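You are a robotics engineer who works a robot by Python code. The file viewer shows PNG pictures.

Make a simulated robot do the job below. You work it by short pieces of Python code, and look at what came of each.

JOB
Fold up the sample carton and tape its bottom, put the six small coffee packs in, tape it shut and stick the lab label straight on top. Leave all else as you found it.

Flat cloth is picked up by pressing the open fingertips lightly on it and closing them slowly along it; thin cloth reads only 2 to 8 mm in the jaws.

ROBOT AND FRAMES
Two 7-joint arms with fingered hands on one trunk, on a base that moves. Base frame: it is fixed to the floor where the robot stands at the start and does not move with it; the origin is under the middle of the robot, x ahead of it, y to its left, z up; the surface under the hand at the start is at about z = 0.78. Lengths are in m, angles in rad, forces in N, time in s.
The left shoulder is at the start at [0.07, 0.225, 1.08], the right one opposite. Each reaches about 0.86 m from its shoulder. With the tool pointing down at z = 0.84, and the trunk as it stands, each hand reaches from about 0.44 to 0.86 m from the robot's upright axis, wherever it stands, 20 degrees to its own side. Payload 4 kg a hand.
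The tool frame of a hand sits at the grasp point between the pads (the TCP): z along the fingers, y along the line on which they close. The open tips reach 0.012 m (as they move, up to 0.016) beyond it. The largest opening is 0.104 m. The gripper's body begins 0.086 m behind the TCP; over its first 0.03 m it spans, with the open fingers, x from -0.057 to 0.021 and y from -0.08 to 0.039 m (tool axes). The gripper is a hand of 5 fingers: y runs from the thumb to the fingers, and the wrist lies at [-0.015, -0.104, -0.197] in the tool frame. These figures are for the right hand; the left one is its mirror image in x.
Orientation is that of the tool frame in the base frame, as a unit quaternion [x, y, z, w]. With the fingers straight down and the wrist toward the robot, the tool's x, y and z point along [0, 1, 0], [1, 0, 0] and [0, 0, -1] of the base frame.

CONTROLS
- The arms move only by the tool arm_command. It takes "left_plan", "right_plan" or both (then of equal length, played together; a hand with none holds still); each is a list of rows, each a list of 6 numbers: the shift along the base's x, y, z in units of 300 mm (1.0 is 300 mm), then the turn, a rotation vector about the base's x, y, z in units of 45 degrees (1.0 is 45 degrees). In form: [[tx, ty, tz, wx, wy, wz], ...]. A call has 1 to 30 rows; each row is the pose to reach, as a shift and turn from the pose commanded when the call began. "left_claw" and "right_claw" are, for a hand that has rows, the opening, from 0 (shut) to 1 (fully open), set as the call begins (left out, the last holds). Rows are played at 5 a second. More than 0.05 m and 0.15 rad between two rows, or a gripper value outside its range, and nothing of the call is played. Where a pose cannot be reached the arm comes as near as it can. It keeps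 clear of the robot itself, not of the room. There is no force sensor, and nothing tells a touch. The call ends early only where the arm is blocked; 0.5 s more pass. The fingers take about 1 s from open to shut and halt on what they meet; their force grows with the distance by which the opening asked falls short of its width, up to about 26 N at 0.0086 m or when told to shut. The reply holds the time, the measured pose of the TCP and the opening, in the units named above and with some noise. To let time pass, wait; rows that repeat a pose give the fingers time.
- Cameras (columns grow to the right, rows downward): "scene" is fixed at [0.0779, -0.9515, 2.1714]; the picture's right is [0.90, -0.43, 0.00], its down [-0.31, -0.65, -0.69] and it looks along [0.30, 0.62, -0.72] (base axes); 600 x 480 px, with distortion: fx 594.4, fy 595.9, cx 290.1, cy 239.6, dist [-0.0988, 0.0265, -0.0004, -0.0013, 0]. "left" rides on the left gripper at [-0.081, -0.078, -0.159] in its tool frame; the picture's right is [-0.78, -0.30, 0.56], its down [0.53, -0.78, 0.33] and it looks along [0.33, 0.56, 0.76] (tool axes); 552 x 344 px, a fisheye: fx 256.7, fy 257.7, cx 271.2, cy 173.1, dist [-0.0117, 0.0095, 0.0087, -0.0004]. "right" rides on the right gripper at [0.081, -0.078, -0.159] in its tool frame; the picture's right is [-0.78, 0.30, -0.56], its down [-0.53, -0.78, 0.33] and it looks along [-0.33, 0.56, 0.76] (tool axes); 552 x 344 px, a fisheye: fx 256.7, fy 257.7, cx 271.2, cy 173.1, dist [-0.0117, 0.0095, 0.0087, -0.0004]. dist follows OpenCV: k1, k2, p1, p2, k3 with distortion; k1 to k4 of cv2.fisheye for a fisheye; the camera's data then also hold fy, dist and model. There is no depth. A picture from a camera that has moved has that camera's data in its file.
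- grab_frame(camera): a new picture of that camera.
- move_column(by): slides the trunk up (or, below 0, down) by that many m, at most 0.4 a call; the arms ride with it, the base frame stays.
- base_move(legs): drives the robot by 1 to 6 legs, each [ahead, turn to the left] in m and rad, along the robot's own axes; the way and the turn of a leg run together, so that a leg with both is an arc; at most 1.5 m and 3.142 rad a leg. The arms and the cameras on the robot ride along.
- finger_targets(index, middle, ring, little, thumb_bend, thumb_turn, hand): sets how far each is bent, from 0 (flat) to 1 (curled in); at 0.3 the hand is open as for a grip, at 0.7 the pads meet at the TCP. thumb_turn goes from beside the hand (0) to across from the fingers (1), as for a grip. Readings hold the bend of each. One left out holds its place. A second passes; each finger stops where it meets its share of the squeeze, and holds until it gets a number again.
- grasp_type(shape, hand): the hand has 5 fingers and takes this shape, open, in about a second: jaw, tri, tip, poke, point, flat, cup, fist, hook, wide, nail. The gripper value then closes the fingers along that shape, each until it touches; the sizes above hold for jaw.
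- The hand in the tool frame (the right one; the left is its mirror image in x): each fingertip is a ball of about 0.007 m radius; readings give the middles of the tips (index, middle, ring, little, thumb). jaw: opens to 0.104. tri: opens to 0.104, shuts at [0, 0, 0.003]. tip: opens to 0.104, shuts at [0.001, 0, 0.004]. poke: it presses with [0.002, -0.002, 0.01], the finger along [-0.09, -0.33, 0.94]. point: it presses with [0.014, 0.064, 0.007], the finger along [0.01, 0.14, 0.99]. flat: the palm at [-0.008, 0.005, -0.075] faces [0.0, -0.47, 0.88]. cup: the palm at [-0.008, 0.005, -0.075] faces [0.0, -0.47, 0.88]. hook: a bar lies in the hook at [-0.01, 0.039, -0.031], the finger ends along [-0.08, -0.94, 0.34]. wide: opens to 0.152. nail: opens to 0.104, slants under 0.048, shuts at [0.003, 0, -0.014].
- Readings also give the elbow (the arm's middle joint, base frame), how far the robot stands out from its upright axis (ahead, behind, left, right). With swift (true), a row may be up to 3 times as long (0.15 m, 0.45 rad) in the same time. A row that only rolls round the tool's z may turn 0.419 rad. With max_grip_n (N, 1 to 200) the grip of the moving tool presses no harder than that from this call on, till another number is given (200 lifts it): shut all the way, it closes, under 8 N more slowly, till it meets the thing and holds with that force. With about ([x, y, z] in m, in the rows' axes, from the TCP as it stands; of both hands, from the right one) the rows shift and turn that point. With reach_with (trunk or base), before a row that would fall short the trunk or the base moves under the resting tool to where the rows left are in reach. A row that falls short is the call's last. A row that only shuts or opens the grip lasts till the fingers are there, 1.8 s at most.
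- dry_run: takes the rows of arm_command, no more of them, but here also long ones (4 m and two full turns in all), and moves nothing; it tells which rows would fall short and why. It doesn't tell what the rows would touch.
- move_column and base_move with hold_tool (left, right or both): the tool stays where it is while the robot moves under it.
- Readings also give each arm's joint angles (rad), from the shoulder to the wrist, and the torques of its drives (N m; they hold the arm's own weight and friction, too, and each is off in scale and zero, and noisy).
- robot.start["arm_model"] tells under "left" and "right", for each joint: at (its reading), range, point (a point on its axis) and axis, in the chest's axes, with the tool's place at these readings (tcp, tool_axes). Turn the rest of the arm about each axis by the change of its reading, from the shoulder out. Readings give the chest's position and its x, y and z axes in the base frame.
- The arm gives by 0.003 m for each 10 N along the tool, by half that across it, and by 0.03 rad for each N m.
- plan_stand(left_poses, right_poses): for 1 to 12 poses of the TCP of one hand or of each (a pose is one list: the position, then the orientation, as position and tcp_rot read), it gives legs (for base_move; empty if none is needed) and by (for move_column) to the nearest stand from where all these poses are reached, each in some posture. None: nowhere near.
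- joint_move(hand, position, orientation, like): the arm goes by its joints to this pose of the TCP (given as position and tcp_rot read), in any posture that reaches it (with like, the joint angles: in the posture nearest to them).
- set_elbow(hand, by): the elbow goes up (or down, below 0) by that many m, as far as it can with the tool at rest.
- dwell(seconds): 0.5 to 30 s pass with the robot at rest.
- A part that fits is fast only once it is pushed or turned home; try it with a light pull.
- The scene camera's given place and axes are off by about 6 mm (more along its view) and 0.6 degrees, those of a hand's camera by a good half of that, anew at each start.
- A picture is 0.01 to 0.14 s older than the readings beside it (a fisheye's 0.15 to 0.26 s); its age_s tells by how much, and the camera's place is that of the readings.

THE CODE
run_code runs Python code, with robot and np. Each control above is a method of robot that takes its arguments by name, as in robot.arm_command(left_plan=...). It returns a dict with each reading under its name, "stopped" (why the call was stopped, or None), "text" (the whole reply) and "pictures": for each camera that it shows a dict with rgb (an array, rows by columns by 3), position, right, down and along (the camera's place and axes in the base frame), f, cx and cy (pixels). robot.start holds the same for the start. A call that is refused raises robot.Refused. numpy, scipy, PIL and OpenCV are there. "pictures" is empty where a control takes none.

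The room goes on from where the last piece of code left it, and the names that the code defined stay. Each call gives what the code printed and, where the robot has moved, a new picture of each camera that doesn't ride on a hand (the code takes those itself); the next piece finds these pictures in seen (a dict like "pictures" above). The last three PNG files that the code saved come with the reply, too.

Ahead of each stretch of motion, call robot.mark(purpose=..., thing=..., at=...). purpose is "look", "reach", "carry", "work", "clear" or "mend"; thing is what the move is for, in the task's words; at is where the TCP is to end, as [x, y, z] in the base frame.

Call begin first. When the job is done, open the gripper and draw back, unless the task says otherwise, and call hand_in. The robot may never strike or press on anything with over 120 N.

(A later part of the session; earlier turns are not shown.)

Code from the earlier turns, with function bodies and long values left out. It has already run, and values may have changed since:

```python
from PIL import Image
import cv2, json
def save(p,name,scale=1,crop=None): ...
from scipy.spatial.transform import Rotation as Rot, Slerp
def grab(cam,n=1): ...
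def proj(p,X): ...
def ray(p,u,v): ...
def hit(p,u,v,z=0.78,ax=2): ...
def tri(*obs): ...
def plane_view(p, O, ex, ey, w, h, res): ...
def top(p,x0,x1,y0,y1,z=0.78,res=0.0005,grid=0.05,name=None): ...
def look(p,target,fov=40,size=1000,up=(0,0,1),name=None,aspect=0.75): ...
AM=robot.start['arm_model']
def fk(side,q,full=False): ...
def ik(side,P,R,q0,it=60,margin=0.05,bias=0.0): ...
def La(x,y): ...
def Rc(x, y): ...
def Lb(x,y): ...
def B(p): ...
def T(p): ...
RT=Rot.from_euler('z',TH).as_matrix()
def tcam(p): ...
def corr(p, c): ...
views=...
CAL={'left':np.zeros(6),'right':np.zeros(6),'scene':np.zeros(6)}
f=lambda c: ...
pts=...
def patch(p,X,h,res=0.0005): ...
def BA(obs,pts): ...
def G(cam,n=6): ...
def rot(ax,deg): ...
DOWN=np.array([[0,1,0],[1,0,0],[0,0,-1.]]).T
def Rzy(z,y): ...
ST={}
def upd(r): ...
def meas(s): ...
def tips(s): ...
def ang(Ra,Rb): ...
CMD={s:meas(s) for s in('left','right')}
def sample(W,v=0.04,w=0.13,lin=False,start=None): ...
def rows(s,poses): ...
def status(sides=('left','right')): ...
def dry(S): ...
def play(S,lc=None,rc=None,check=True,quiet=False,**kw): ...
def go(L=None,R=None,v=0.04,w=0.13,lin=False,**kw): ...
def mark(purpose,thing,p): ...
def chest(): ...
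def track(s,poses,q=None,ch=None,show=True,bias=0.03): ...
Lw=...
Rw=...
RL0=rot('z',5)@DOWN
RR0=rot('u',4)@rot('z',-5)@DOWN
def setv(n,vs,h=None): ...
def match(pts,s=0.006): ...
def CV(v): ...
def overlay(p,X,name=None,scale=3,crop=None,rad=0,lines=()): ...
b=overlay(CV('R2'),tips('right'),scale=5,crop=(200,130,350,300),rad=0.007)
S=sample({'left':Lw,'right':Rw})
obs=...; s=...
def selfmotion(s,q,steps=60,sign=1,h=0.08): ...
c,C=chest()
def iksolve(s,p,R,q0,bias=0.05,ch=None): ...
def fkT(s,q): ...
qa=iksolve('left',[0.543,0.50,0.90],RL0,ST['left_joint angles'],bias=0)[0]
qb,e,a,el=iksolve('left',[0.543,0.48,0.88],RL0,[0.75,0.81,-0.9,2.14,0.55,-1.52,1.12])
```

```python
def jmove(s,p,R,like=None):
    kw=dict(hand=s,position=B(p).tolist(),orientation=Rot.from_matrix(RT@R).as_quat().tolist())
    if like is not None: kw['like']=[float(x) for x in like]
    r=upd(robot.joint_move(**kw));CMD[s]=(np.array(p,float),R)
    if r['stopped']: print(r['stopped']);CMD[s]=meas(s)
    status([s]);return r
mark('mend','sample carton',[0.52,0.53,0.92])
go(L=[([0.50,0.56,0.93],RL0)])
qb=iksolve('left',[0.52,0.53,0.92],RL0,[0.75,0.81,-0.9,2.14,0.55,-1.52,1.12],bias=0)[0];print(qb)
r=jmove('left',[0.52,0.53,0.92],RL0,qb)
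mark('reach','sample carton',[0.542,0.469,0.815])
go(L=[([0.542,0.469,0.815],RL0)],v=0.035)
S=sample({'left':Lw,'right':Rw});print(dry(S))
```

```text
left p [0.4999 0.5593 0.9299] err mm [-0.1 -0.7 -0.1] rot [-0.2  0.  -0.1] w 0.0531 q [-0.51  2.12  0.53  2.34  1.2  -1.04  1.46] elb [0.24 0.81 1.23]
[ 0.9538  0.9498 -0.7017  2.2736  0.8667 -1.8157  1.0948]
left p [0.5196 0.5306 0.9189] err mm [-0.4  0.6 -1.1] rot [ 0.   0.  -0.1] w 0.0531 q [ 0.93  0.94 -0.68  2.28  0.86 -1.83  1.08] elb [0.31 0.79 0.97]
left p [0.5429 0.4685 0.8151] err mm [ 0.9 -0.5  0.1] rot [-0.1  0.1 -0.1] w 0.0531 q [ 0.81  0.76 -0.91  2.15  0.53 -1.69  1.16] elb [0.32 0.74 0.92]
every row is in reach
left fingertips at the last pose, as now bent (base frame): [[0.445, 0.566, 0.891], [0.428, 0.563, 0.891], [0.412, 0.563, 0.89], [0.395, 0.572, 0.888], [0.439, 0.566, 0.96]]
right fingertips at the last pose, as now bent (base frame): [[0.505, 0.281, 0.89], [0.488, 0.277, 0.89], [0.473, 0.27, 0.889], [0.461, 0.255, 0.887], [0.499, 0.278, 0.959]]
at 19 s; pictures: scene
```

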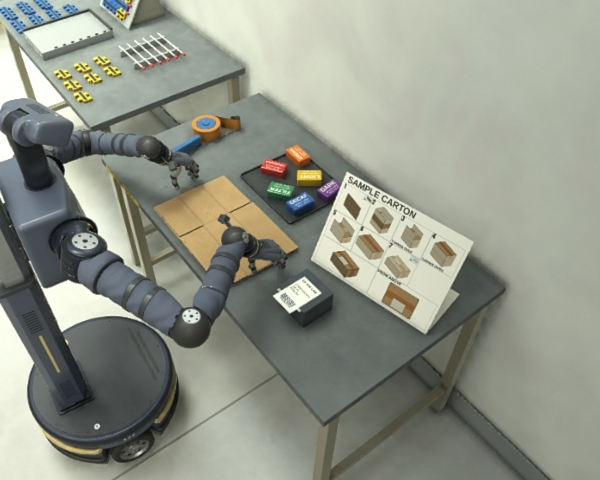

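```python
tq0={s:np.array(ST[s+'_joint torques']) for s in CMD}
mark('reach','sample carton',[0.542,0.466,0.794])
go(L=[([0.541,0.466,0.794],RL0)],R=[([0.541,0.002,0.798],RR0)],v=0.008)
for s_ in CMD: print(s_,tips(s_),np.array(ST[s_+'_joint torques'])-tq0[s_])
L3=G('left');R3=G('right')
a=overlay(L3,tips('left'),scale=4,crop=(190,100,370,310),rad=0.007);b=overlay(R3,tips('right'),scale=4,crop=(170,100,350,310),rad=0.007)
Image.fromarray(np.hstack([a,b])).save('b.png')
a=top(L3,0.47,0.7,0.40,0.52,0.79,0.00025,0.01);b=top(R3,0.47,0.7,-0.04,0.08,0.798,0.00025,0.01)
Image.fromarray(np.hstack([a,b])).save('c.png')
```

```text
left p [0.5417 0.4662 0.7952] err mm [0.7 0.2 1.2] rot [ 0.   0.  -0.1] w 0.0531 q [ 0.77  0.76 -0.93  2.14  0.48 -1.65  1.17] elb [0.31 0.75 0.91]
right p [0.5424 0.0018 0.7967] err mm [ 1.4 -0.2 -1.3] rot [-0.  -0.2  0.1] w 0.0532 q [ 1.23  1.14 -1.43  1.95 -2.25  1.   -2.15] elb [ 0.19 -0.21  1.03]
left [[0.5758 0.4634 0.7915]
 [0.5742 0.48   0.7909]
 [0.5745 0.496  0.7949]
 [0.5749 0.5115 0.8069]
 [0.5067 0.4631 0.7917]] [-0.45 -0.6   0.28  0.12  0.09 -0.16 -0.05]
right [[ 0.5773  0.0058  0.7926]
 [ 0.5754 -0.0124  0.7919]
 [ 0.5752 -0.0281  0.7949]
 [ 0.5762 -0.0433  0.806 ]
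 [ 0.5082  0.0047  0.7932]] [-0.1   0.38 -0.17  0.18 -0.13 -0.09  0.06]
at 20 s; pictures: scene, b.png, c.png
```

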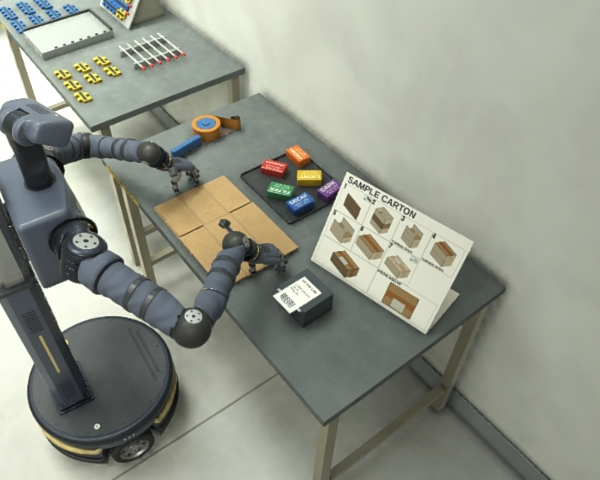

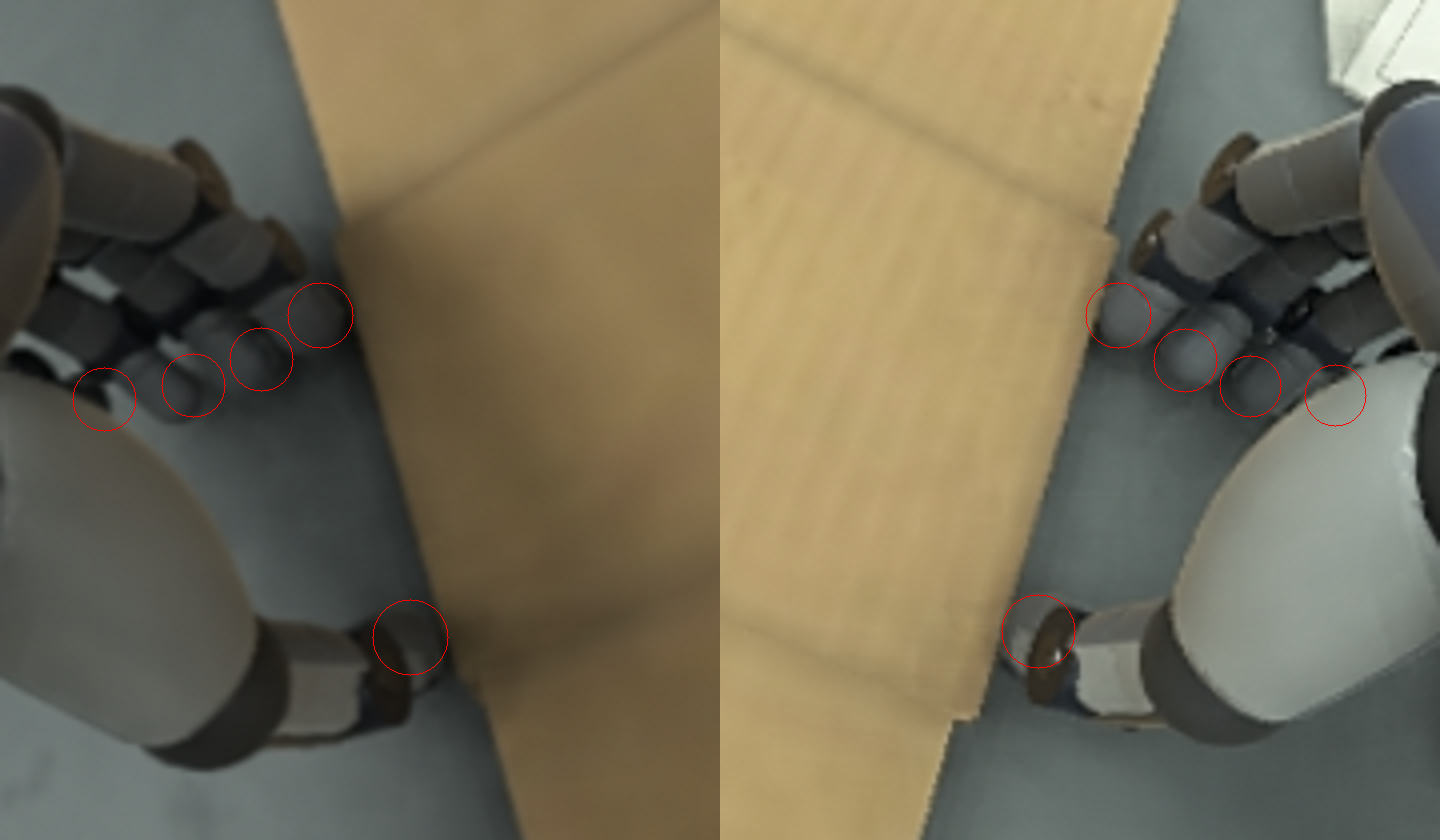

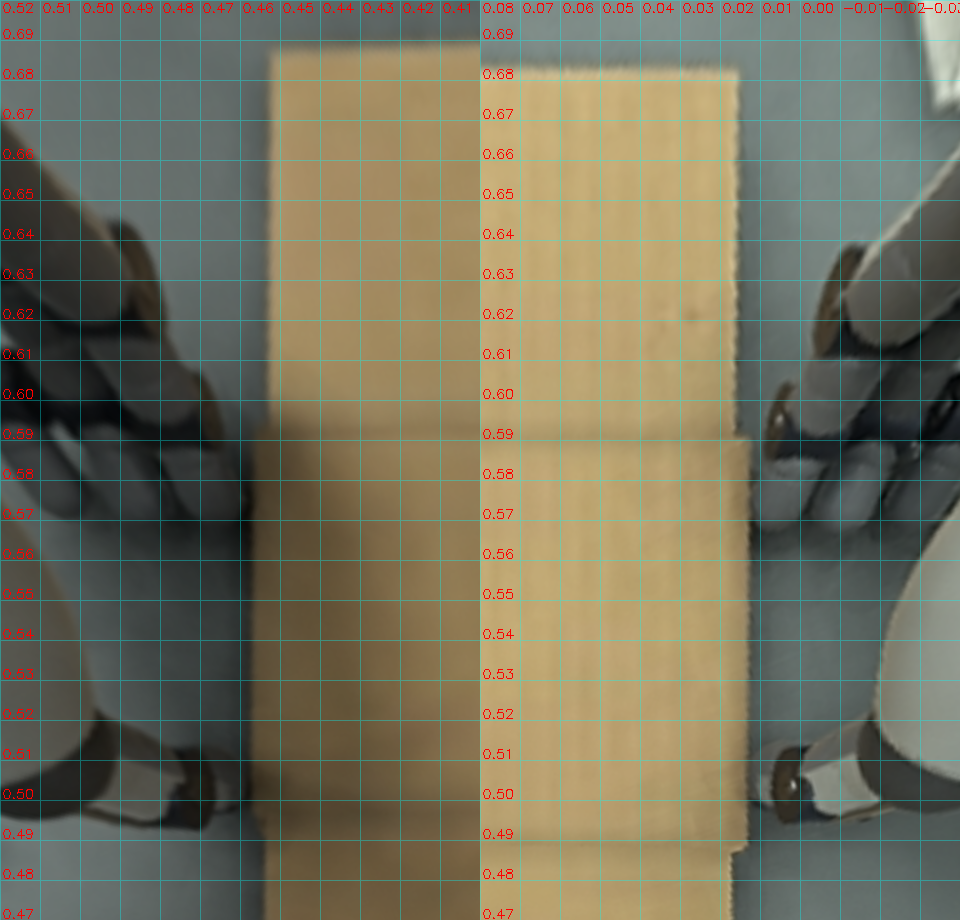

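```python
def RRt(t): return rot('u',t)@rot('z',-5*max(0,1-t/80))@DOWN
def RLt(t): return rot('u',-t)@rot('z',5*max(0,1-t/80))@DOWN
mark('work','sample carton',[0.541,0.027,0.862])
l=([0.541,0.4645,0.792],RL0)
go(L=[l,l,l,l],R=[([0.541,0.008,0.800],RRt(4)),([0.541,0.013,0.815],RRt(7)),([0.541,0.019,0.84],RRt(13)),([0.541,0.027,0.862],RRt(20))],v=[0.003,0.005,0.008,0.008])
for s_ in CMD: print(s_,np.array(ST[s_+'_joint torques'])-tq0[s_],ST[s_+'_fingertips'])
def snap(n=4,crop=(80,80,430,350),hands='lr'):
    global Lc,Rc_,Sc
    Lc=G('left',n);Rc_=G('right',n);Sc=G('scene',n)
    if 'l' in hands: save(Lc,'l.png',2.2)
    if 'r' in hands: save(Rc_,'r.png',2.2)
    save(Sc,'s.png',1300/(crop[2]-crop[0]),crop)
snap()
```

```text
left p [0.542  0.4682 0.793 ] err mm [1.  3.7 1. ] rot [ 0.3 -0.   0.1] w 0.0542 q [ 0.77  0.76 -0.93  2.13  0.48 -1.65  1.17] elb [0.31 0.75 0.91]
right p [0.5445 0.0243 0.8638] err mm [ 3.5 -2.7  1.8] rot [-0.3  0.1 -0.4] w 0.055 q [ 1.27  1.21 -1.32  1.93 -1.89  0.91 -2.26] elb [ 0.18 -0.21  1.05]
left [-0.52 -4.8  -0.96  1.47  0.95  1.72  0.31] [[-0.0057, 0.0337, 0.0037], [0.011, 0.0336, 0.0043], [0.0269, 0.0352, 0.0003], [0.0423, 0.037, -0.0117], [0.0016, -0.0355, 0.0025]]
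right [-1.24 -3.86 -0.07  3.15  1.73 -1.06  0.14] [[0.0067, 0.0344, 0.0045], [-0.0116, 0.0341, 0.0039], [-0.027, 0.0352, -0.0002], [-0.0413, 0.0375, -0.0123], [0.0004, -0.0361, 0.0035]]
at 23 s; pictures: scene, l.png, r.png, s.png
```

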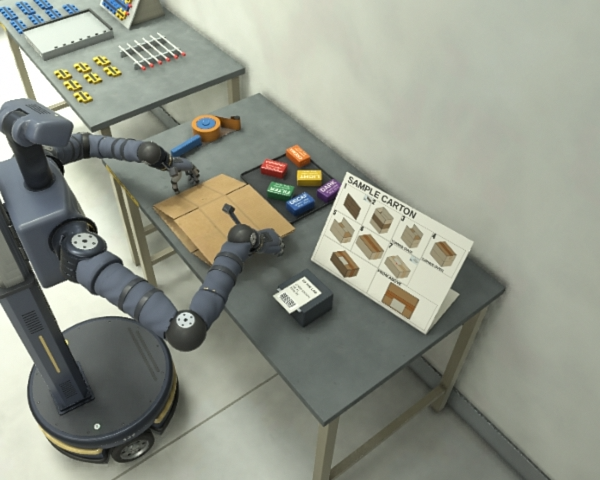

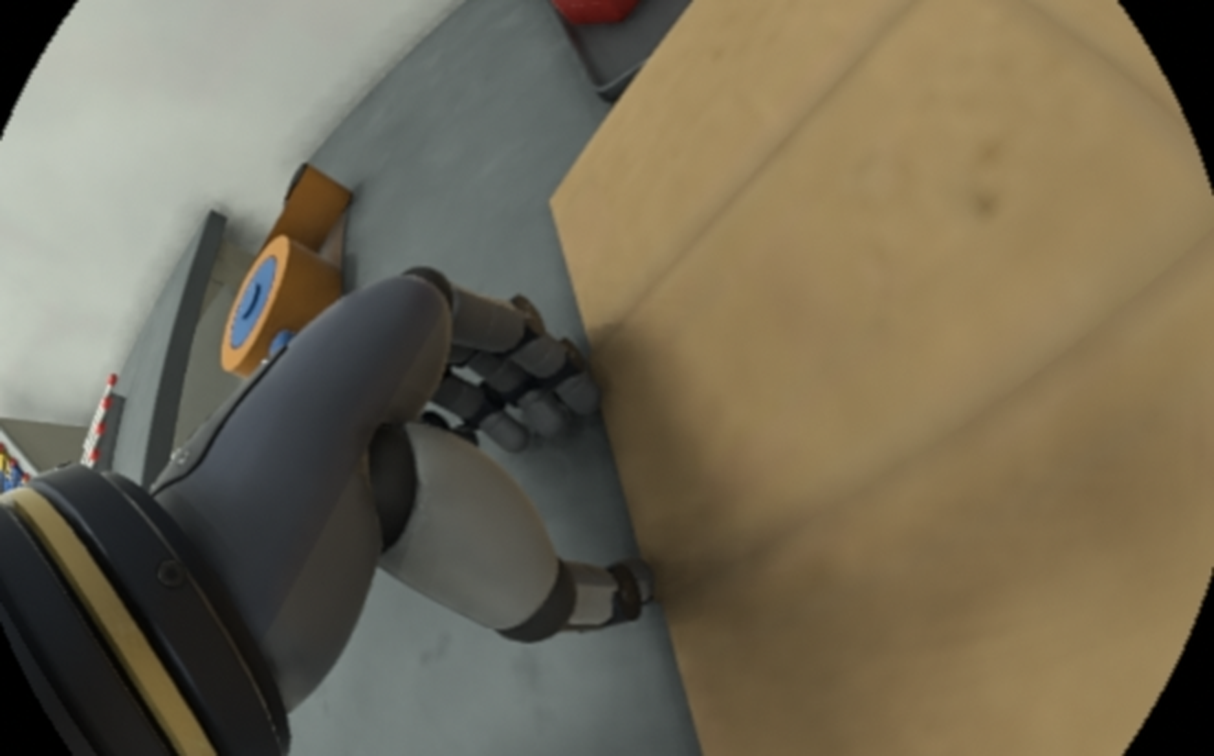

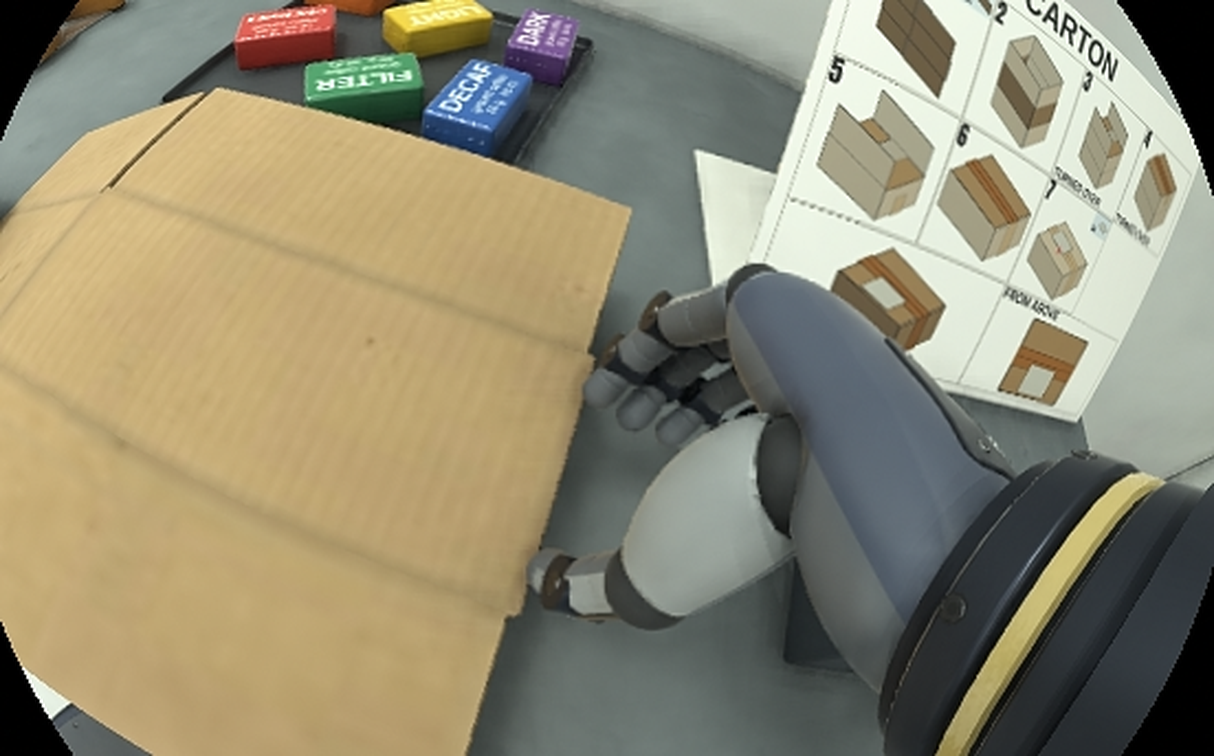

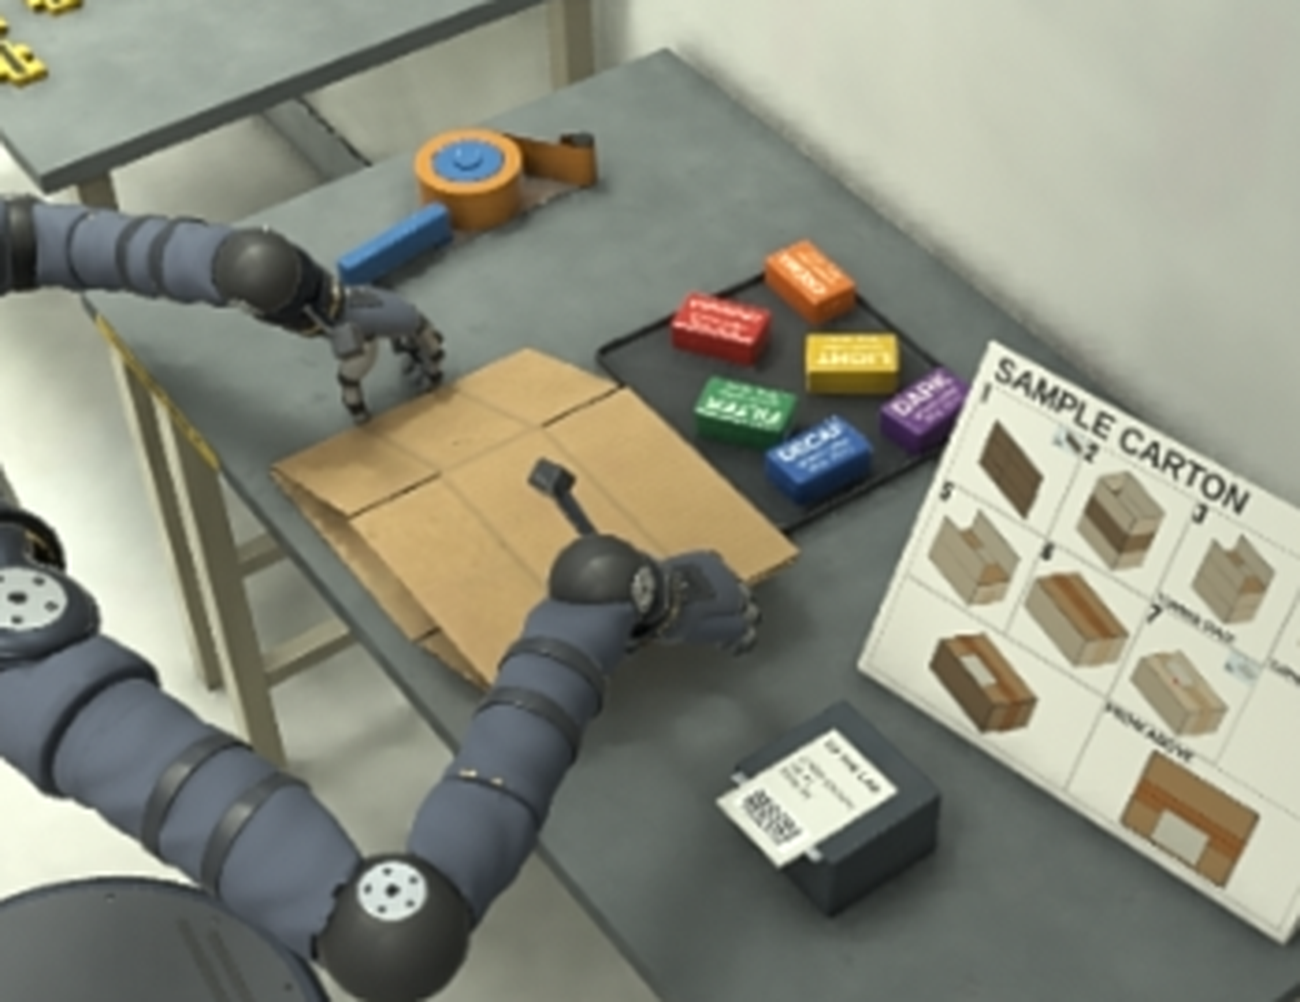

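```python
LOG=[]
def wrench(s,dt):
    c,C=chest();p,r,pt,ax=fk(s,ST[s+'_joint angles'],True);J=np.cross(ax,p-pt).T
    F=np.linalg.lstsq(J.T,dt,rcond=None)[0];return C@F
print('left force applied',wrench('left',np.array(ST['left_joint torques'])-tq0['left']-np.array([-0.45,-0.6,0.28,0.12,0.09,-0.16,-0.05])))
print('right',wrench('right',np.array(ST['right_joint torques'])-tq0['right']))
SL,LL,HH,FF=0.176,0.258,0.103,0.09
def sleeve(A,tilt,th,yaw=0):
    # lying sleeve; returns corner centres A,B,C,D and lines
    a=np.radians(tilt);t=np.radians(th)+a;Rz=rot('z',yaw)
    dL=Rz@np.array([0,-np.cos(a),np.sin(a)])*LL;dS=Rz@np.array([0,-np.cos(t),np.sin(t)])*SL;eu=Rz@np.array([1.,0,0])
    A=np.array(A,float);P=[A,A+dS,A+dS+dL,A+dL];ln=[]
    for i in range(4):
        for k in (-HH/2-FF,-HH/2,HH/2,HH/2+FF): ln.append((P[i]+k*eu,P[(i+1)%4]+k*eu))
        ln.append((P[i]-(HH/2+FF)*eu,P[i]+(HH/2+FF)*eu))
    return P,ln
Ss=lambda x,y,crop=(80,80,430,350):((x+.5)/(1300/(crop[2]-crop[0]))-.5+crop[0],(y+.5)/(1300/(crop[2]-crop[0]))-.5+crop[1])
Hs=lambda x,y:((x+.5)/2.2-.5,(y+.5)/2.2-.5)
print('farR',tri((Sc,*Ss(799,549)),(Rc_,*Hs(631,210))))
print('slot far',tri((Sc,*Ss(620,387)),(Rc_,*Hs(208,90))))
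print('B far',tri((Sc,*Ss(542,427)),(Rc_,*Hs(107,187))))
print('farL',tri((Sc,*Ss(527,349)),(Lc,*Hs(551,203)),(Rc_,*Hs(88,132))))
print('D near',hit(Sc,*Ss(415,641),0.4,0),'A near',hit(Sc,*Ss(272,469),0.4,0),'B near',hit(Sc,*Ss(349,517),0.4,0))
P,ln=sleeve([0.541,0.455,0.785],2,21)
overlay(Sc,[],'a.png',6,(130,140,320,300),lines=ln);
```

```text
left force applied [ 1.6885 -8.919  -2.3333]
right [-1.3775  7.9311 -0.6488]
farR (array([0.6814, 0.0384, 0.8658]), [0.0023, 0.0023])
slot far (array([0.68  , 0.2971, 0.8616]), [0.0002, 0.0002])
B far (array([0.5924, 0.2922, 0.864 ]), [0.0018, 0.0018])
farL (array([0.6809, 0.4598, 0.7948]), [0.0015, 0.0014, 0.0003])
D near [0.4    0.193  0.8024] A near [0.4    0.4412 0.8083] B near [0.4    0.2858 0.873 ]
at 23 s; pictures: a.png
```

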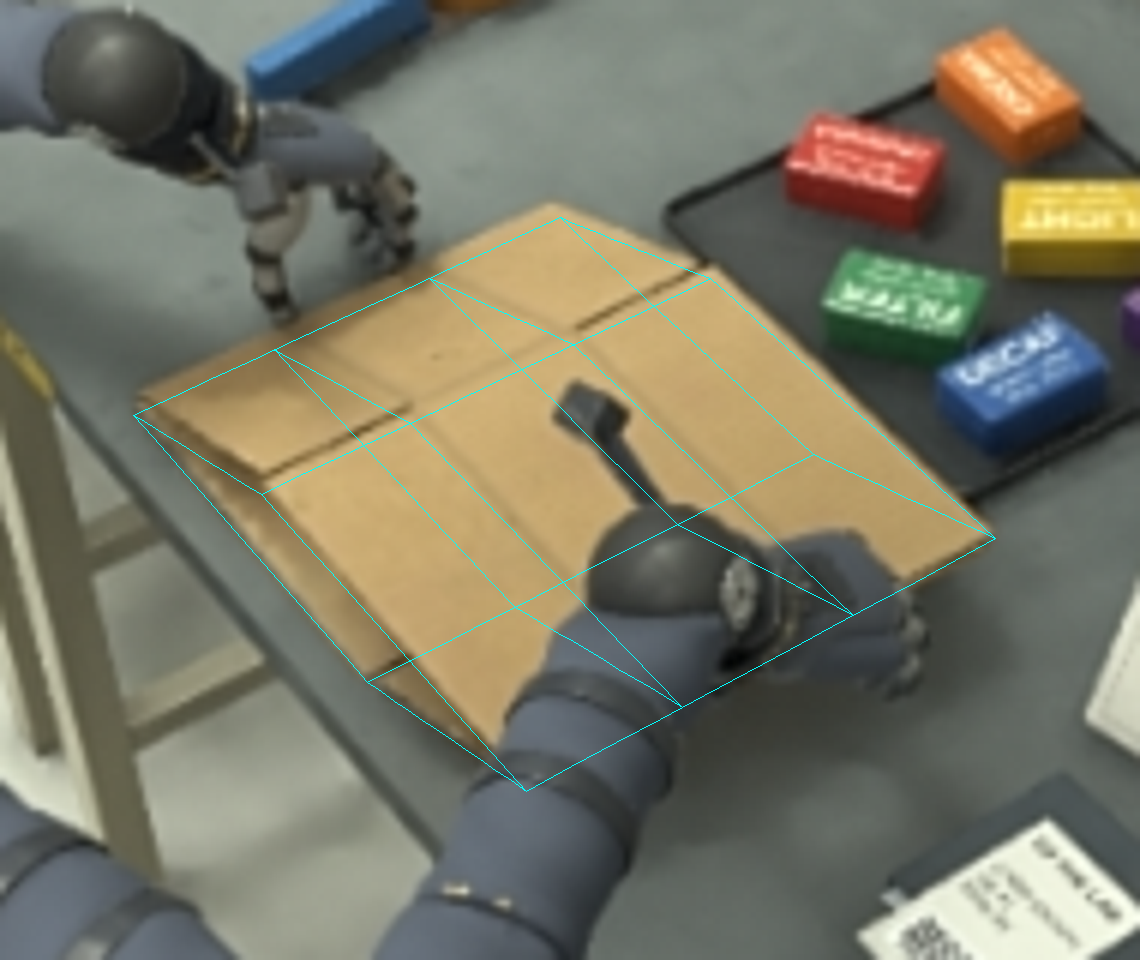

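```python
def ballR(th,s,d,D=(0.198,0.787)):
    t=np.radians(th);return np.array([0.541,D[0]-s*np.cos(t)-d*np.sin(t),D[1]+s*np.sin(t)-d*np.cos(t)])
def poseR(th,s,d,t,D=(0.198,0.787)):
    R=RRt(t);return (ballR(th,s,d,D)-R@np.array([0.003,0,0.004]),R)
def poseL(t,v=0.4635,extra=0.0):
    R=RLt(t);tp=np.array([[0.011,0.0336,0.0043],[0.0269,0.0352,0.0003],[0.0423,0.037,-0.0117],[-0.0057,0.0337,0.0037]])
    z=0.7885+extra-(tp@R.T)[:,2].min();b=R@np.array([-0.003,0,0.004])
    return (np.array([0.541,v-b[1],z]),R)
Rw=[poseR(35,0.181,0.002,31),poseR(45,0.179,0.004,40),poseR(55,0.177,0.006,50),poseR(65,0.174,0.007,59)]
Lw=[poseL(3,0.463),poseL(9,0.463,0.001),poseL(17,0.462,0.002),poseL(26,0.460,0.002)]
print([x[0] for x in Rw],[x[0] for x in Lw])
mark('work','sample carton',Rw[-1][0])
go(L=Lw,R=Rw,v=0.012)
snap()
```

```text
[array([0.5408, 0.044 , 0.8911]), array([0.5409, 0.0637, 0.9119]), array([0.5409, 0.0866, 0.9288]), array([0.5409, 0.1131, 0.9412])] [array([0.541 , 0.4662, 0.7935]), array([0.541 , 0.4666, 0.7959]), array([0.541 , 0.466 , 0.7993]), array([0.541 , 0.4644, 0.8034])]
left p [0.5413 0.464  0.8033] err mm [ 0.3 -0.4 -0.1] rot [0.3 0.1 0.3] w 0.0537 q [ 0.53  0.96 -0.68  2.15  0.74 -1.14  1.23] elb [0.25 0.8  0.92]
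right p [0.5431 0.1138 0.9409] err mm [ 2.2  0.7 -0.3] rot [ 0.1  0.2 -0.2] w 0.0526 q [ 1.1   1.21 -1.16  1.91 -1.23  0.53 -2.46] elb [ 0.17 -0.21  1.03]
at 26 s; pictures: scene, l.png, r.png, s.png
```

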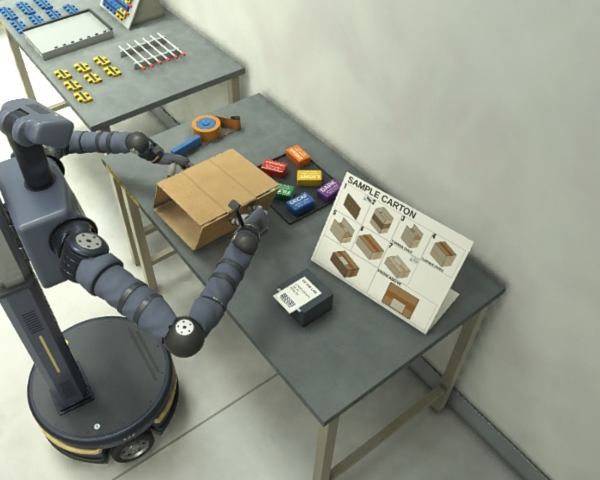

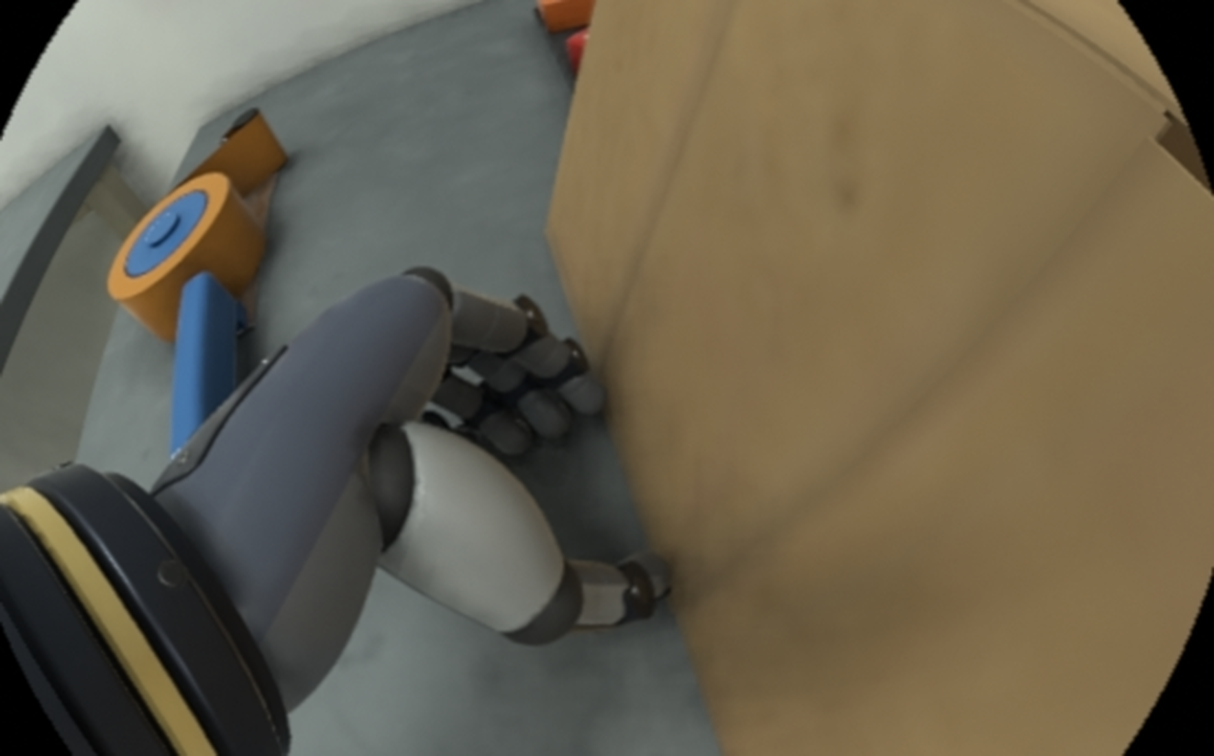

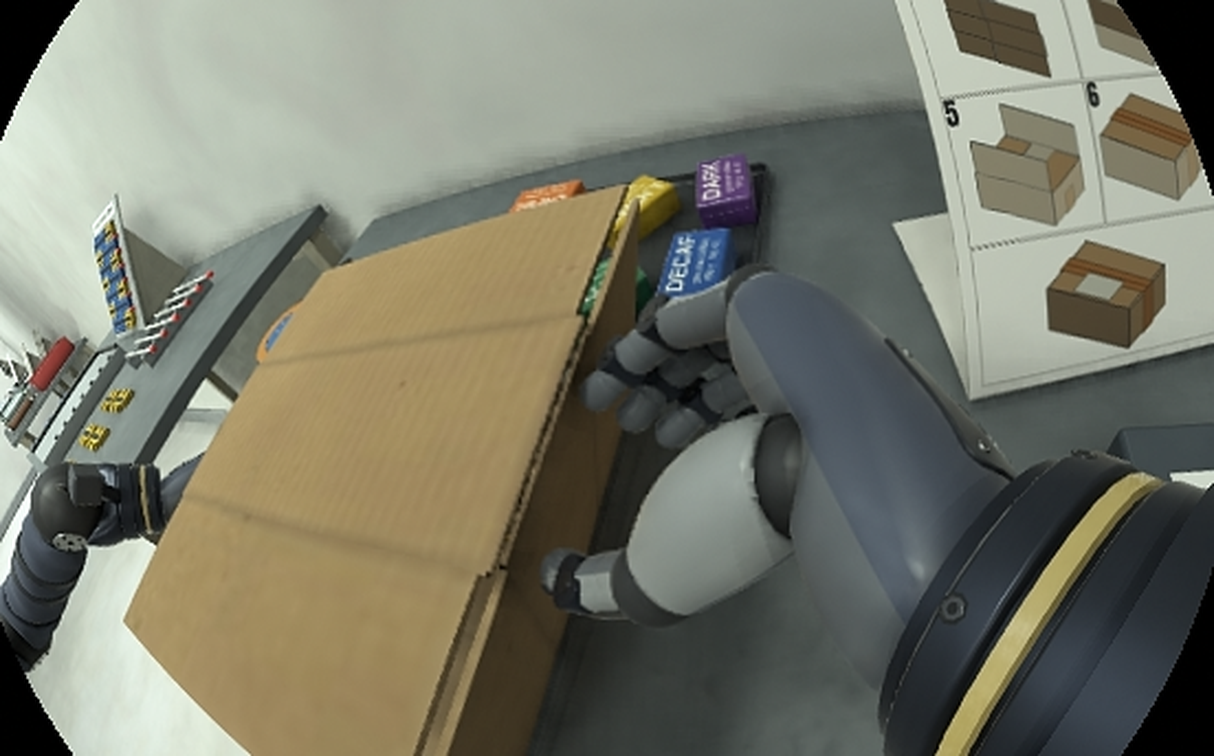

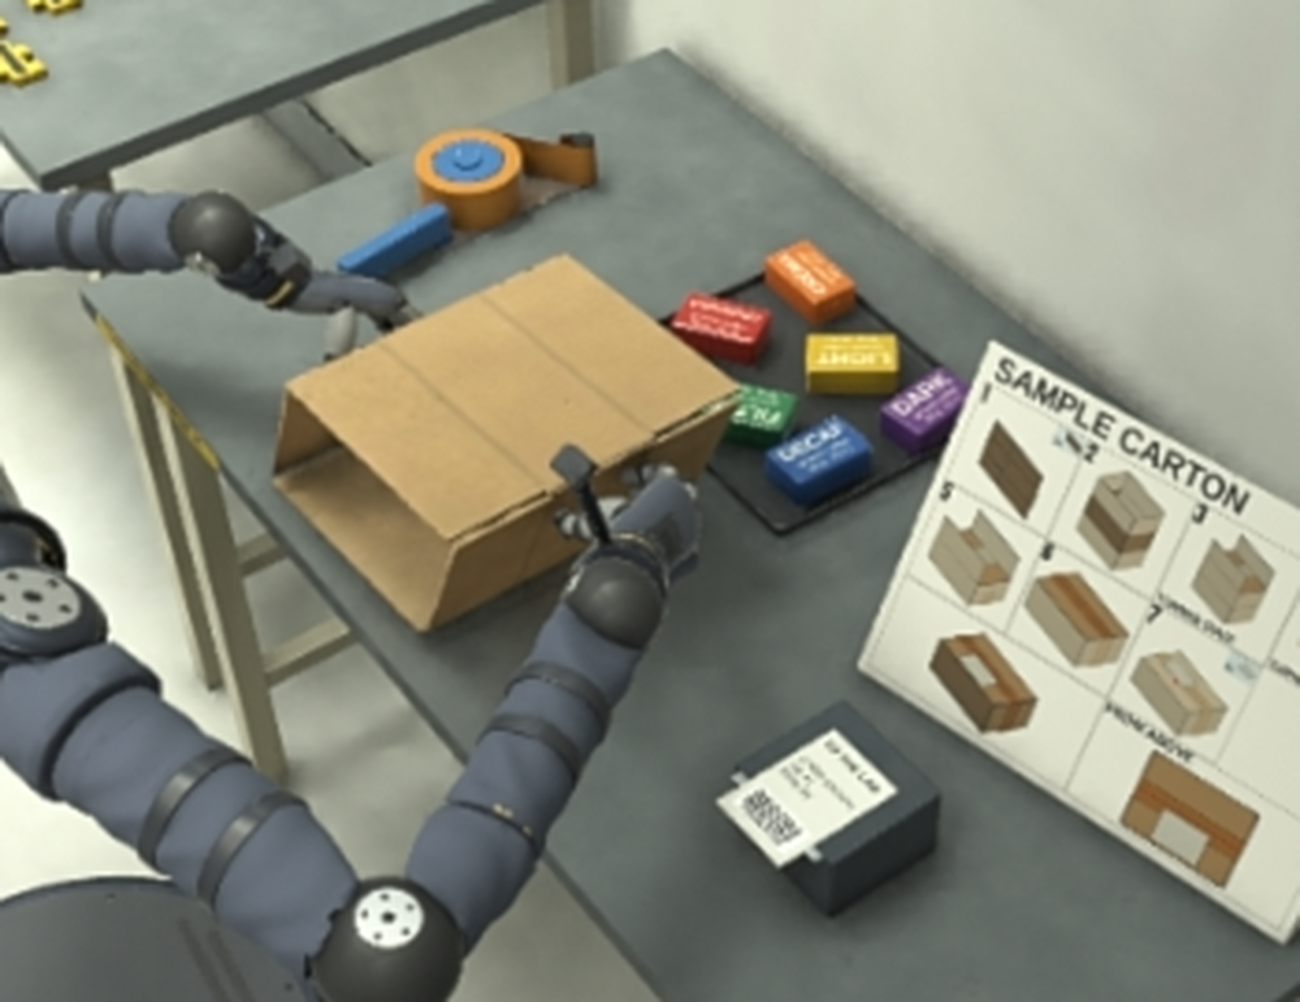

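```python
print('C far end',tri((Sc,*Ss(740,386)),(Rc_,*Hs(626,186))))
print('B far end',tri((Sc,*Ss(565,254)),(Rc_,*Hs(325,268))))
print('B near end',tri((Sc,*Ss(288,383)),(Rc_,*Hs(125,624))))
print('C body far',tri((Sc,*Ss(654,437)),(Rc_,*Hs(580,316))))
print('C body near',tri((Sc,*Ss(548,490)),(Rc_,*Hs(478,576))))
print('D near',hit(Sc,*Ss(425,631),0.785),'A near',hit(Sc,*Ss(273,480),0.787),'A far',hit(Lc,*Hs(547,231),0.787))
print(tips('right'),tips('left'))
save(Sc,'a.png',9,(140,135,300,260))
save(Rc_,'b.png',7,(200,110,350,310))
```

```text
C far end (array([0.696 , 0.1358, 0.9629]), [0.0058, 0.0058])
B far end (array([0.6815, 0.3762, 0.9598]), [0.0016, 0.0016])
B near end (array([0.4011, 0.3693, 0.9585]), [0.0019, 0.0019])
C body far (array([0.6063, 0.1321, 0.9596]), [0.0044, 0.0044])
C body near (array([0.485 , 0.0957, 1.0016]), [0.0028, 0.0028])
D near [0.4192 0.2123 0.785 ] A near [0.402  0.4497 0.787 ] A far [0.688  0.4606 0.787 ]
[[0.5754 0.1191 0.9432]
 [0.5769 0.1107 0.9282]
 [0.5775 0.0992 0.917 ]
 [0.5794 0.0815 0.9109]
 [0.5088 0.1163 0.9383]] [[0.5745 0.4578 0.8018]
 [0.5741 0.474  0.7937]
 [0.5747 0.4901 0.7904]
 [0.5755 0.5093 0.7945]
 [0.5052 0.4555 0.8041]]
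at 26 s; pictures: a.png, b.png
```

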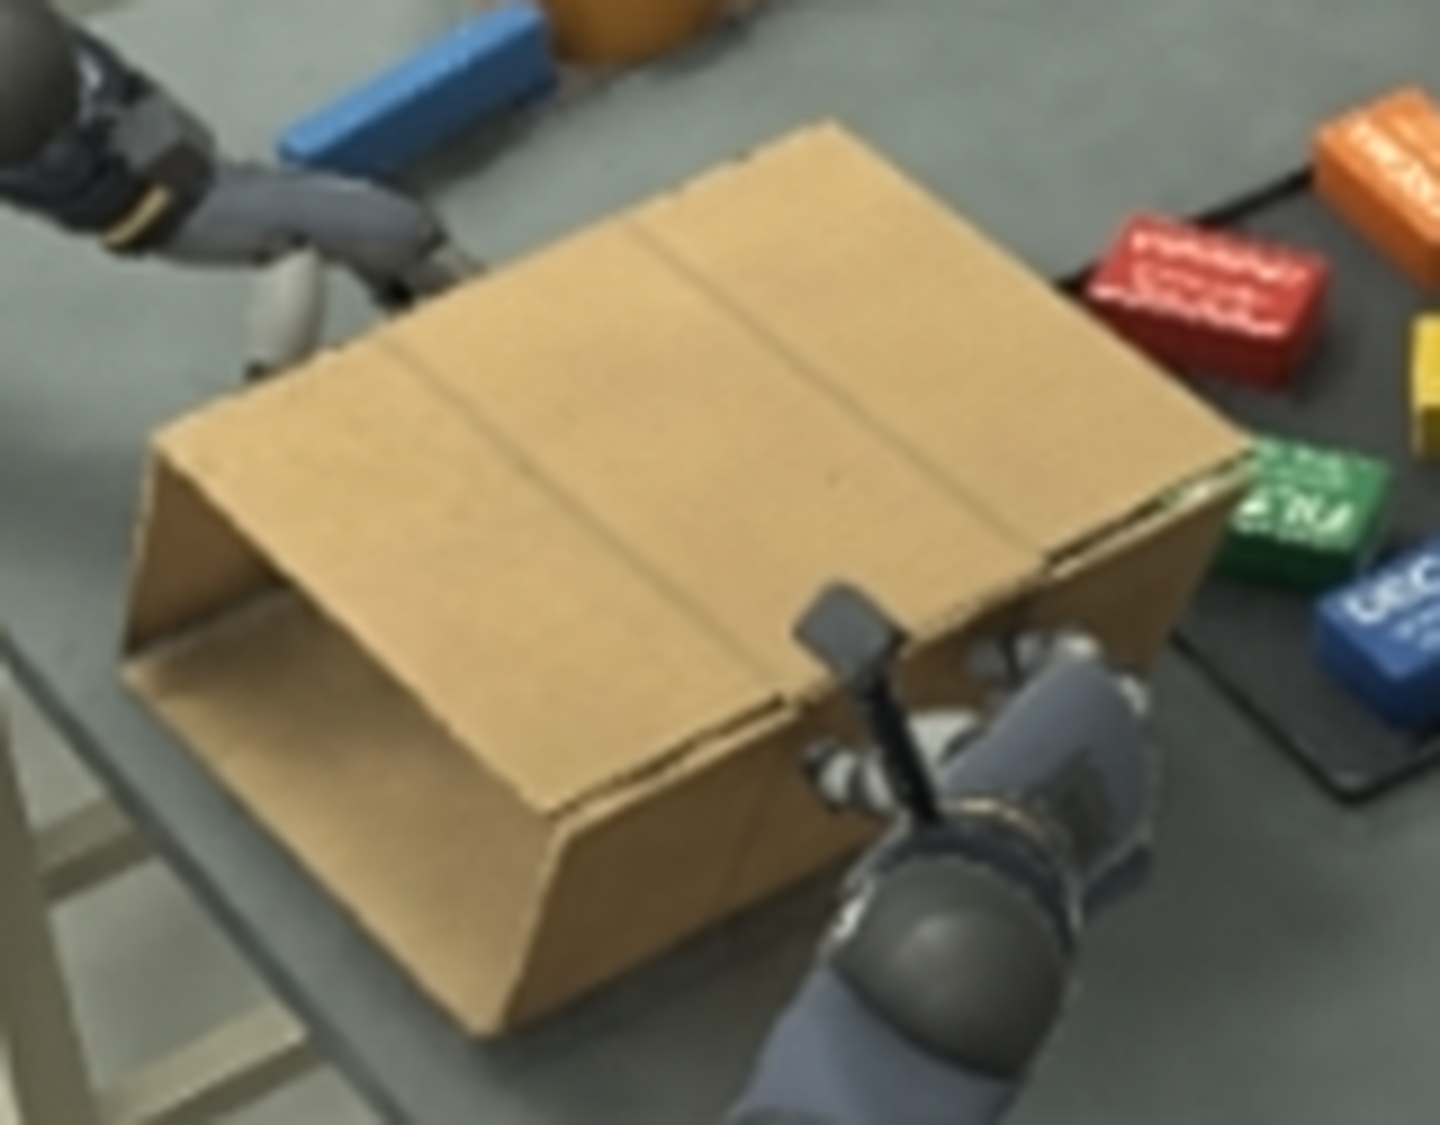

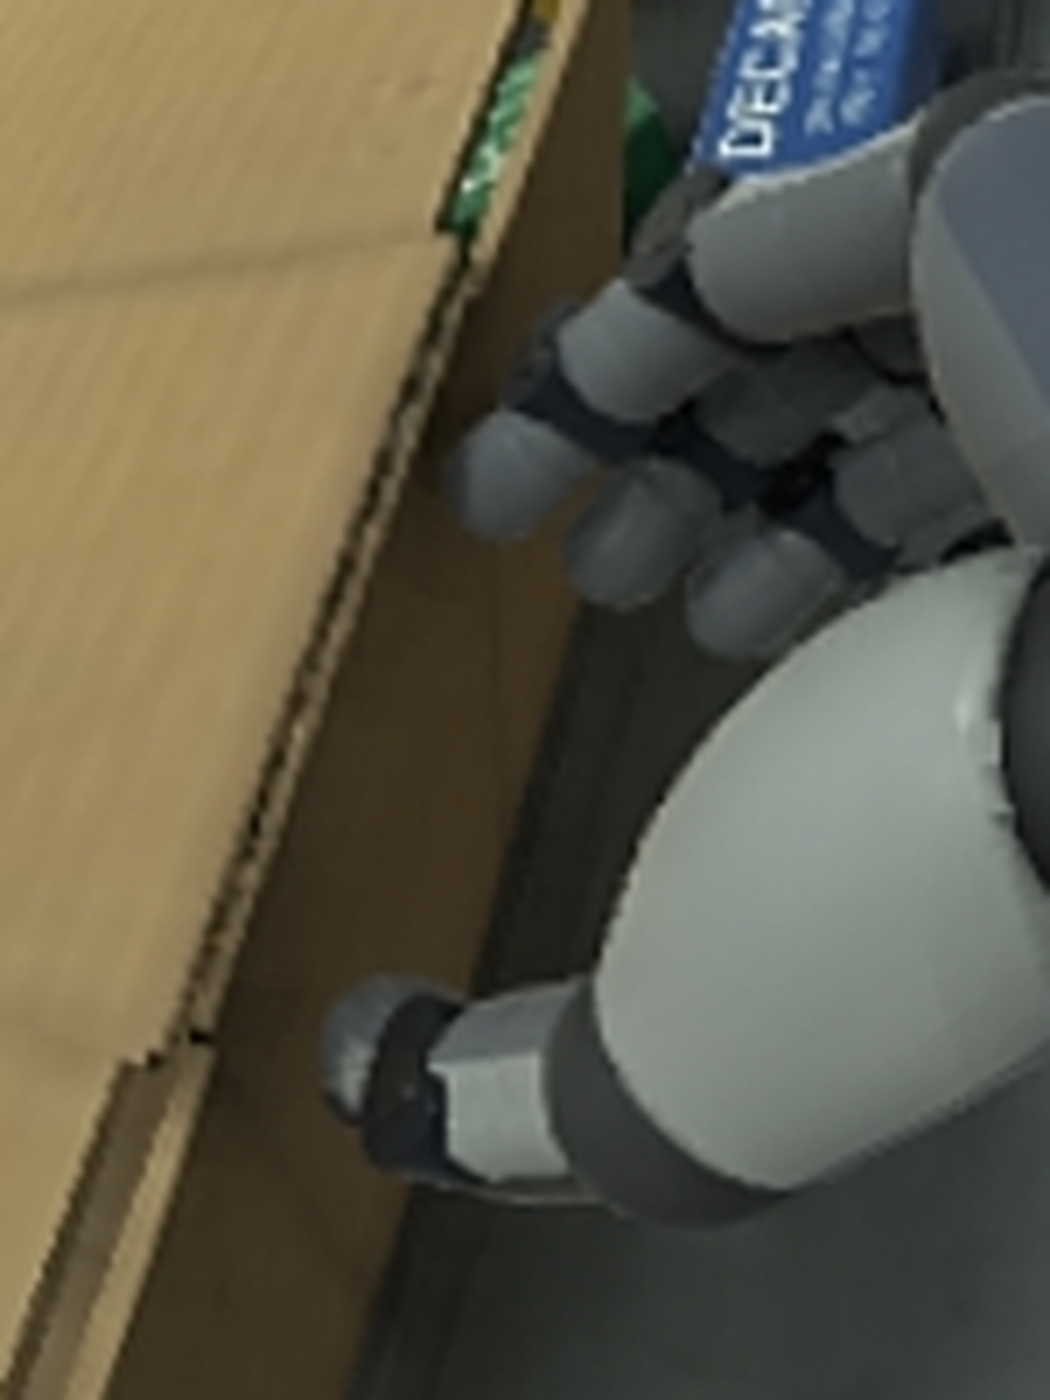

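```python
Rw=[poseR(78,0.172,0.008,70),poseR(90,0.169,0.009,78),poseR(100,0.167,0.009,78),poseR(108,0.166,0.009,75)]
Lw=[poseL(37,0.461,0.002),poseL(47,0.464,0.002),poseL(55,0.469,0.002),poseL(62,0.474,0.002)]
print([x[0] for x in Rw],[x[0] for x in Lw])
mark('work','sample carton',Rw[-1][0])
go(L=Lw,R=Rw,v=0.014)
snap()
```

```text
[array([0.541 , 0.1496, 0.9521]), array([0.541 , 0.1845, 0.9539]), array([0.541 , 0.2136, 0.9509]), array([0.541 , 0.2361, 0.9458])] [array([0.541 , 0.4658, 0.8079]), array([0.541 , 0.469 , 0.8144]), array([0.541 , 0.474 , 0.8193]), array([0.541 , 0.4789, 0.823 ])]
left p [0.5413 0.4798 0.8223] err mm [ 0.3  0.9 -0.7] rot [ 0.  -0.   0.2] w 0.0537 q [ 0.24  1.17 -0.58  1.97  1.6  -0.32  0.71] elb [0.19 0.84 0.95]
right p [0.5438 0.2373 0.9458] err mm [2.9 1.2 0. ] rot [0.  0.2 0.2] w 0.0537 q [ 1.45  1.   -1.74  1.98 -1.27 -0.01 -2.19] elb [ 0.24 -0.19  1.06]
at 28 s; pictures: scene, l.png, r.png, s.png
```

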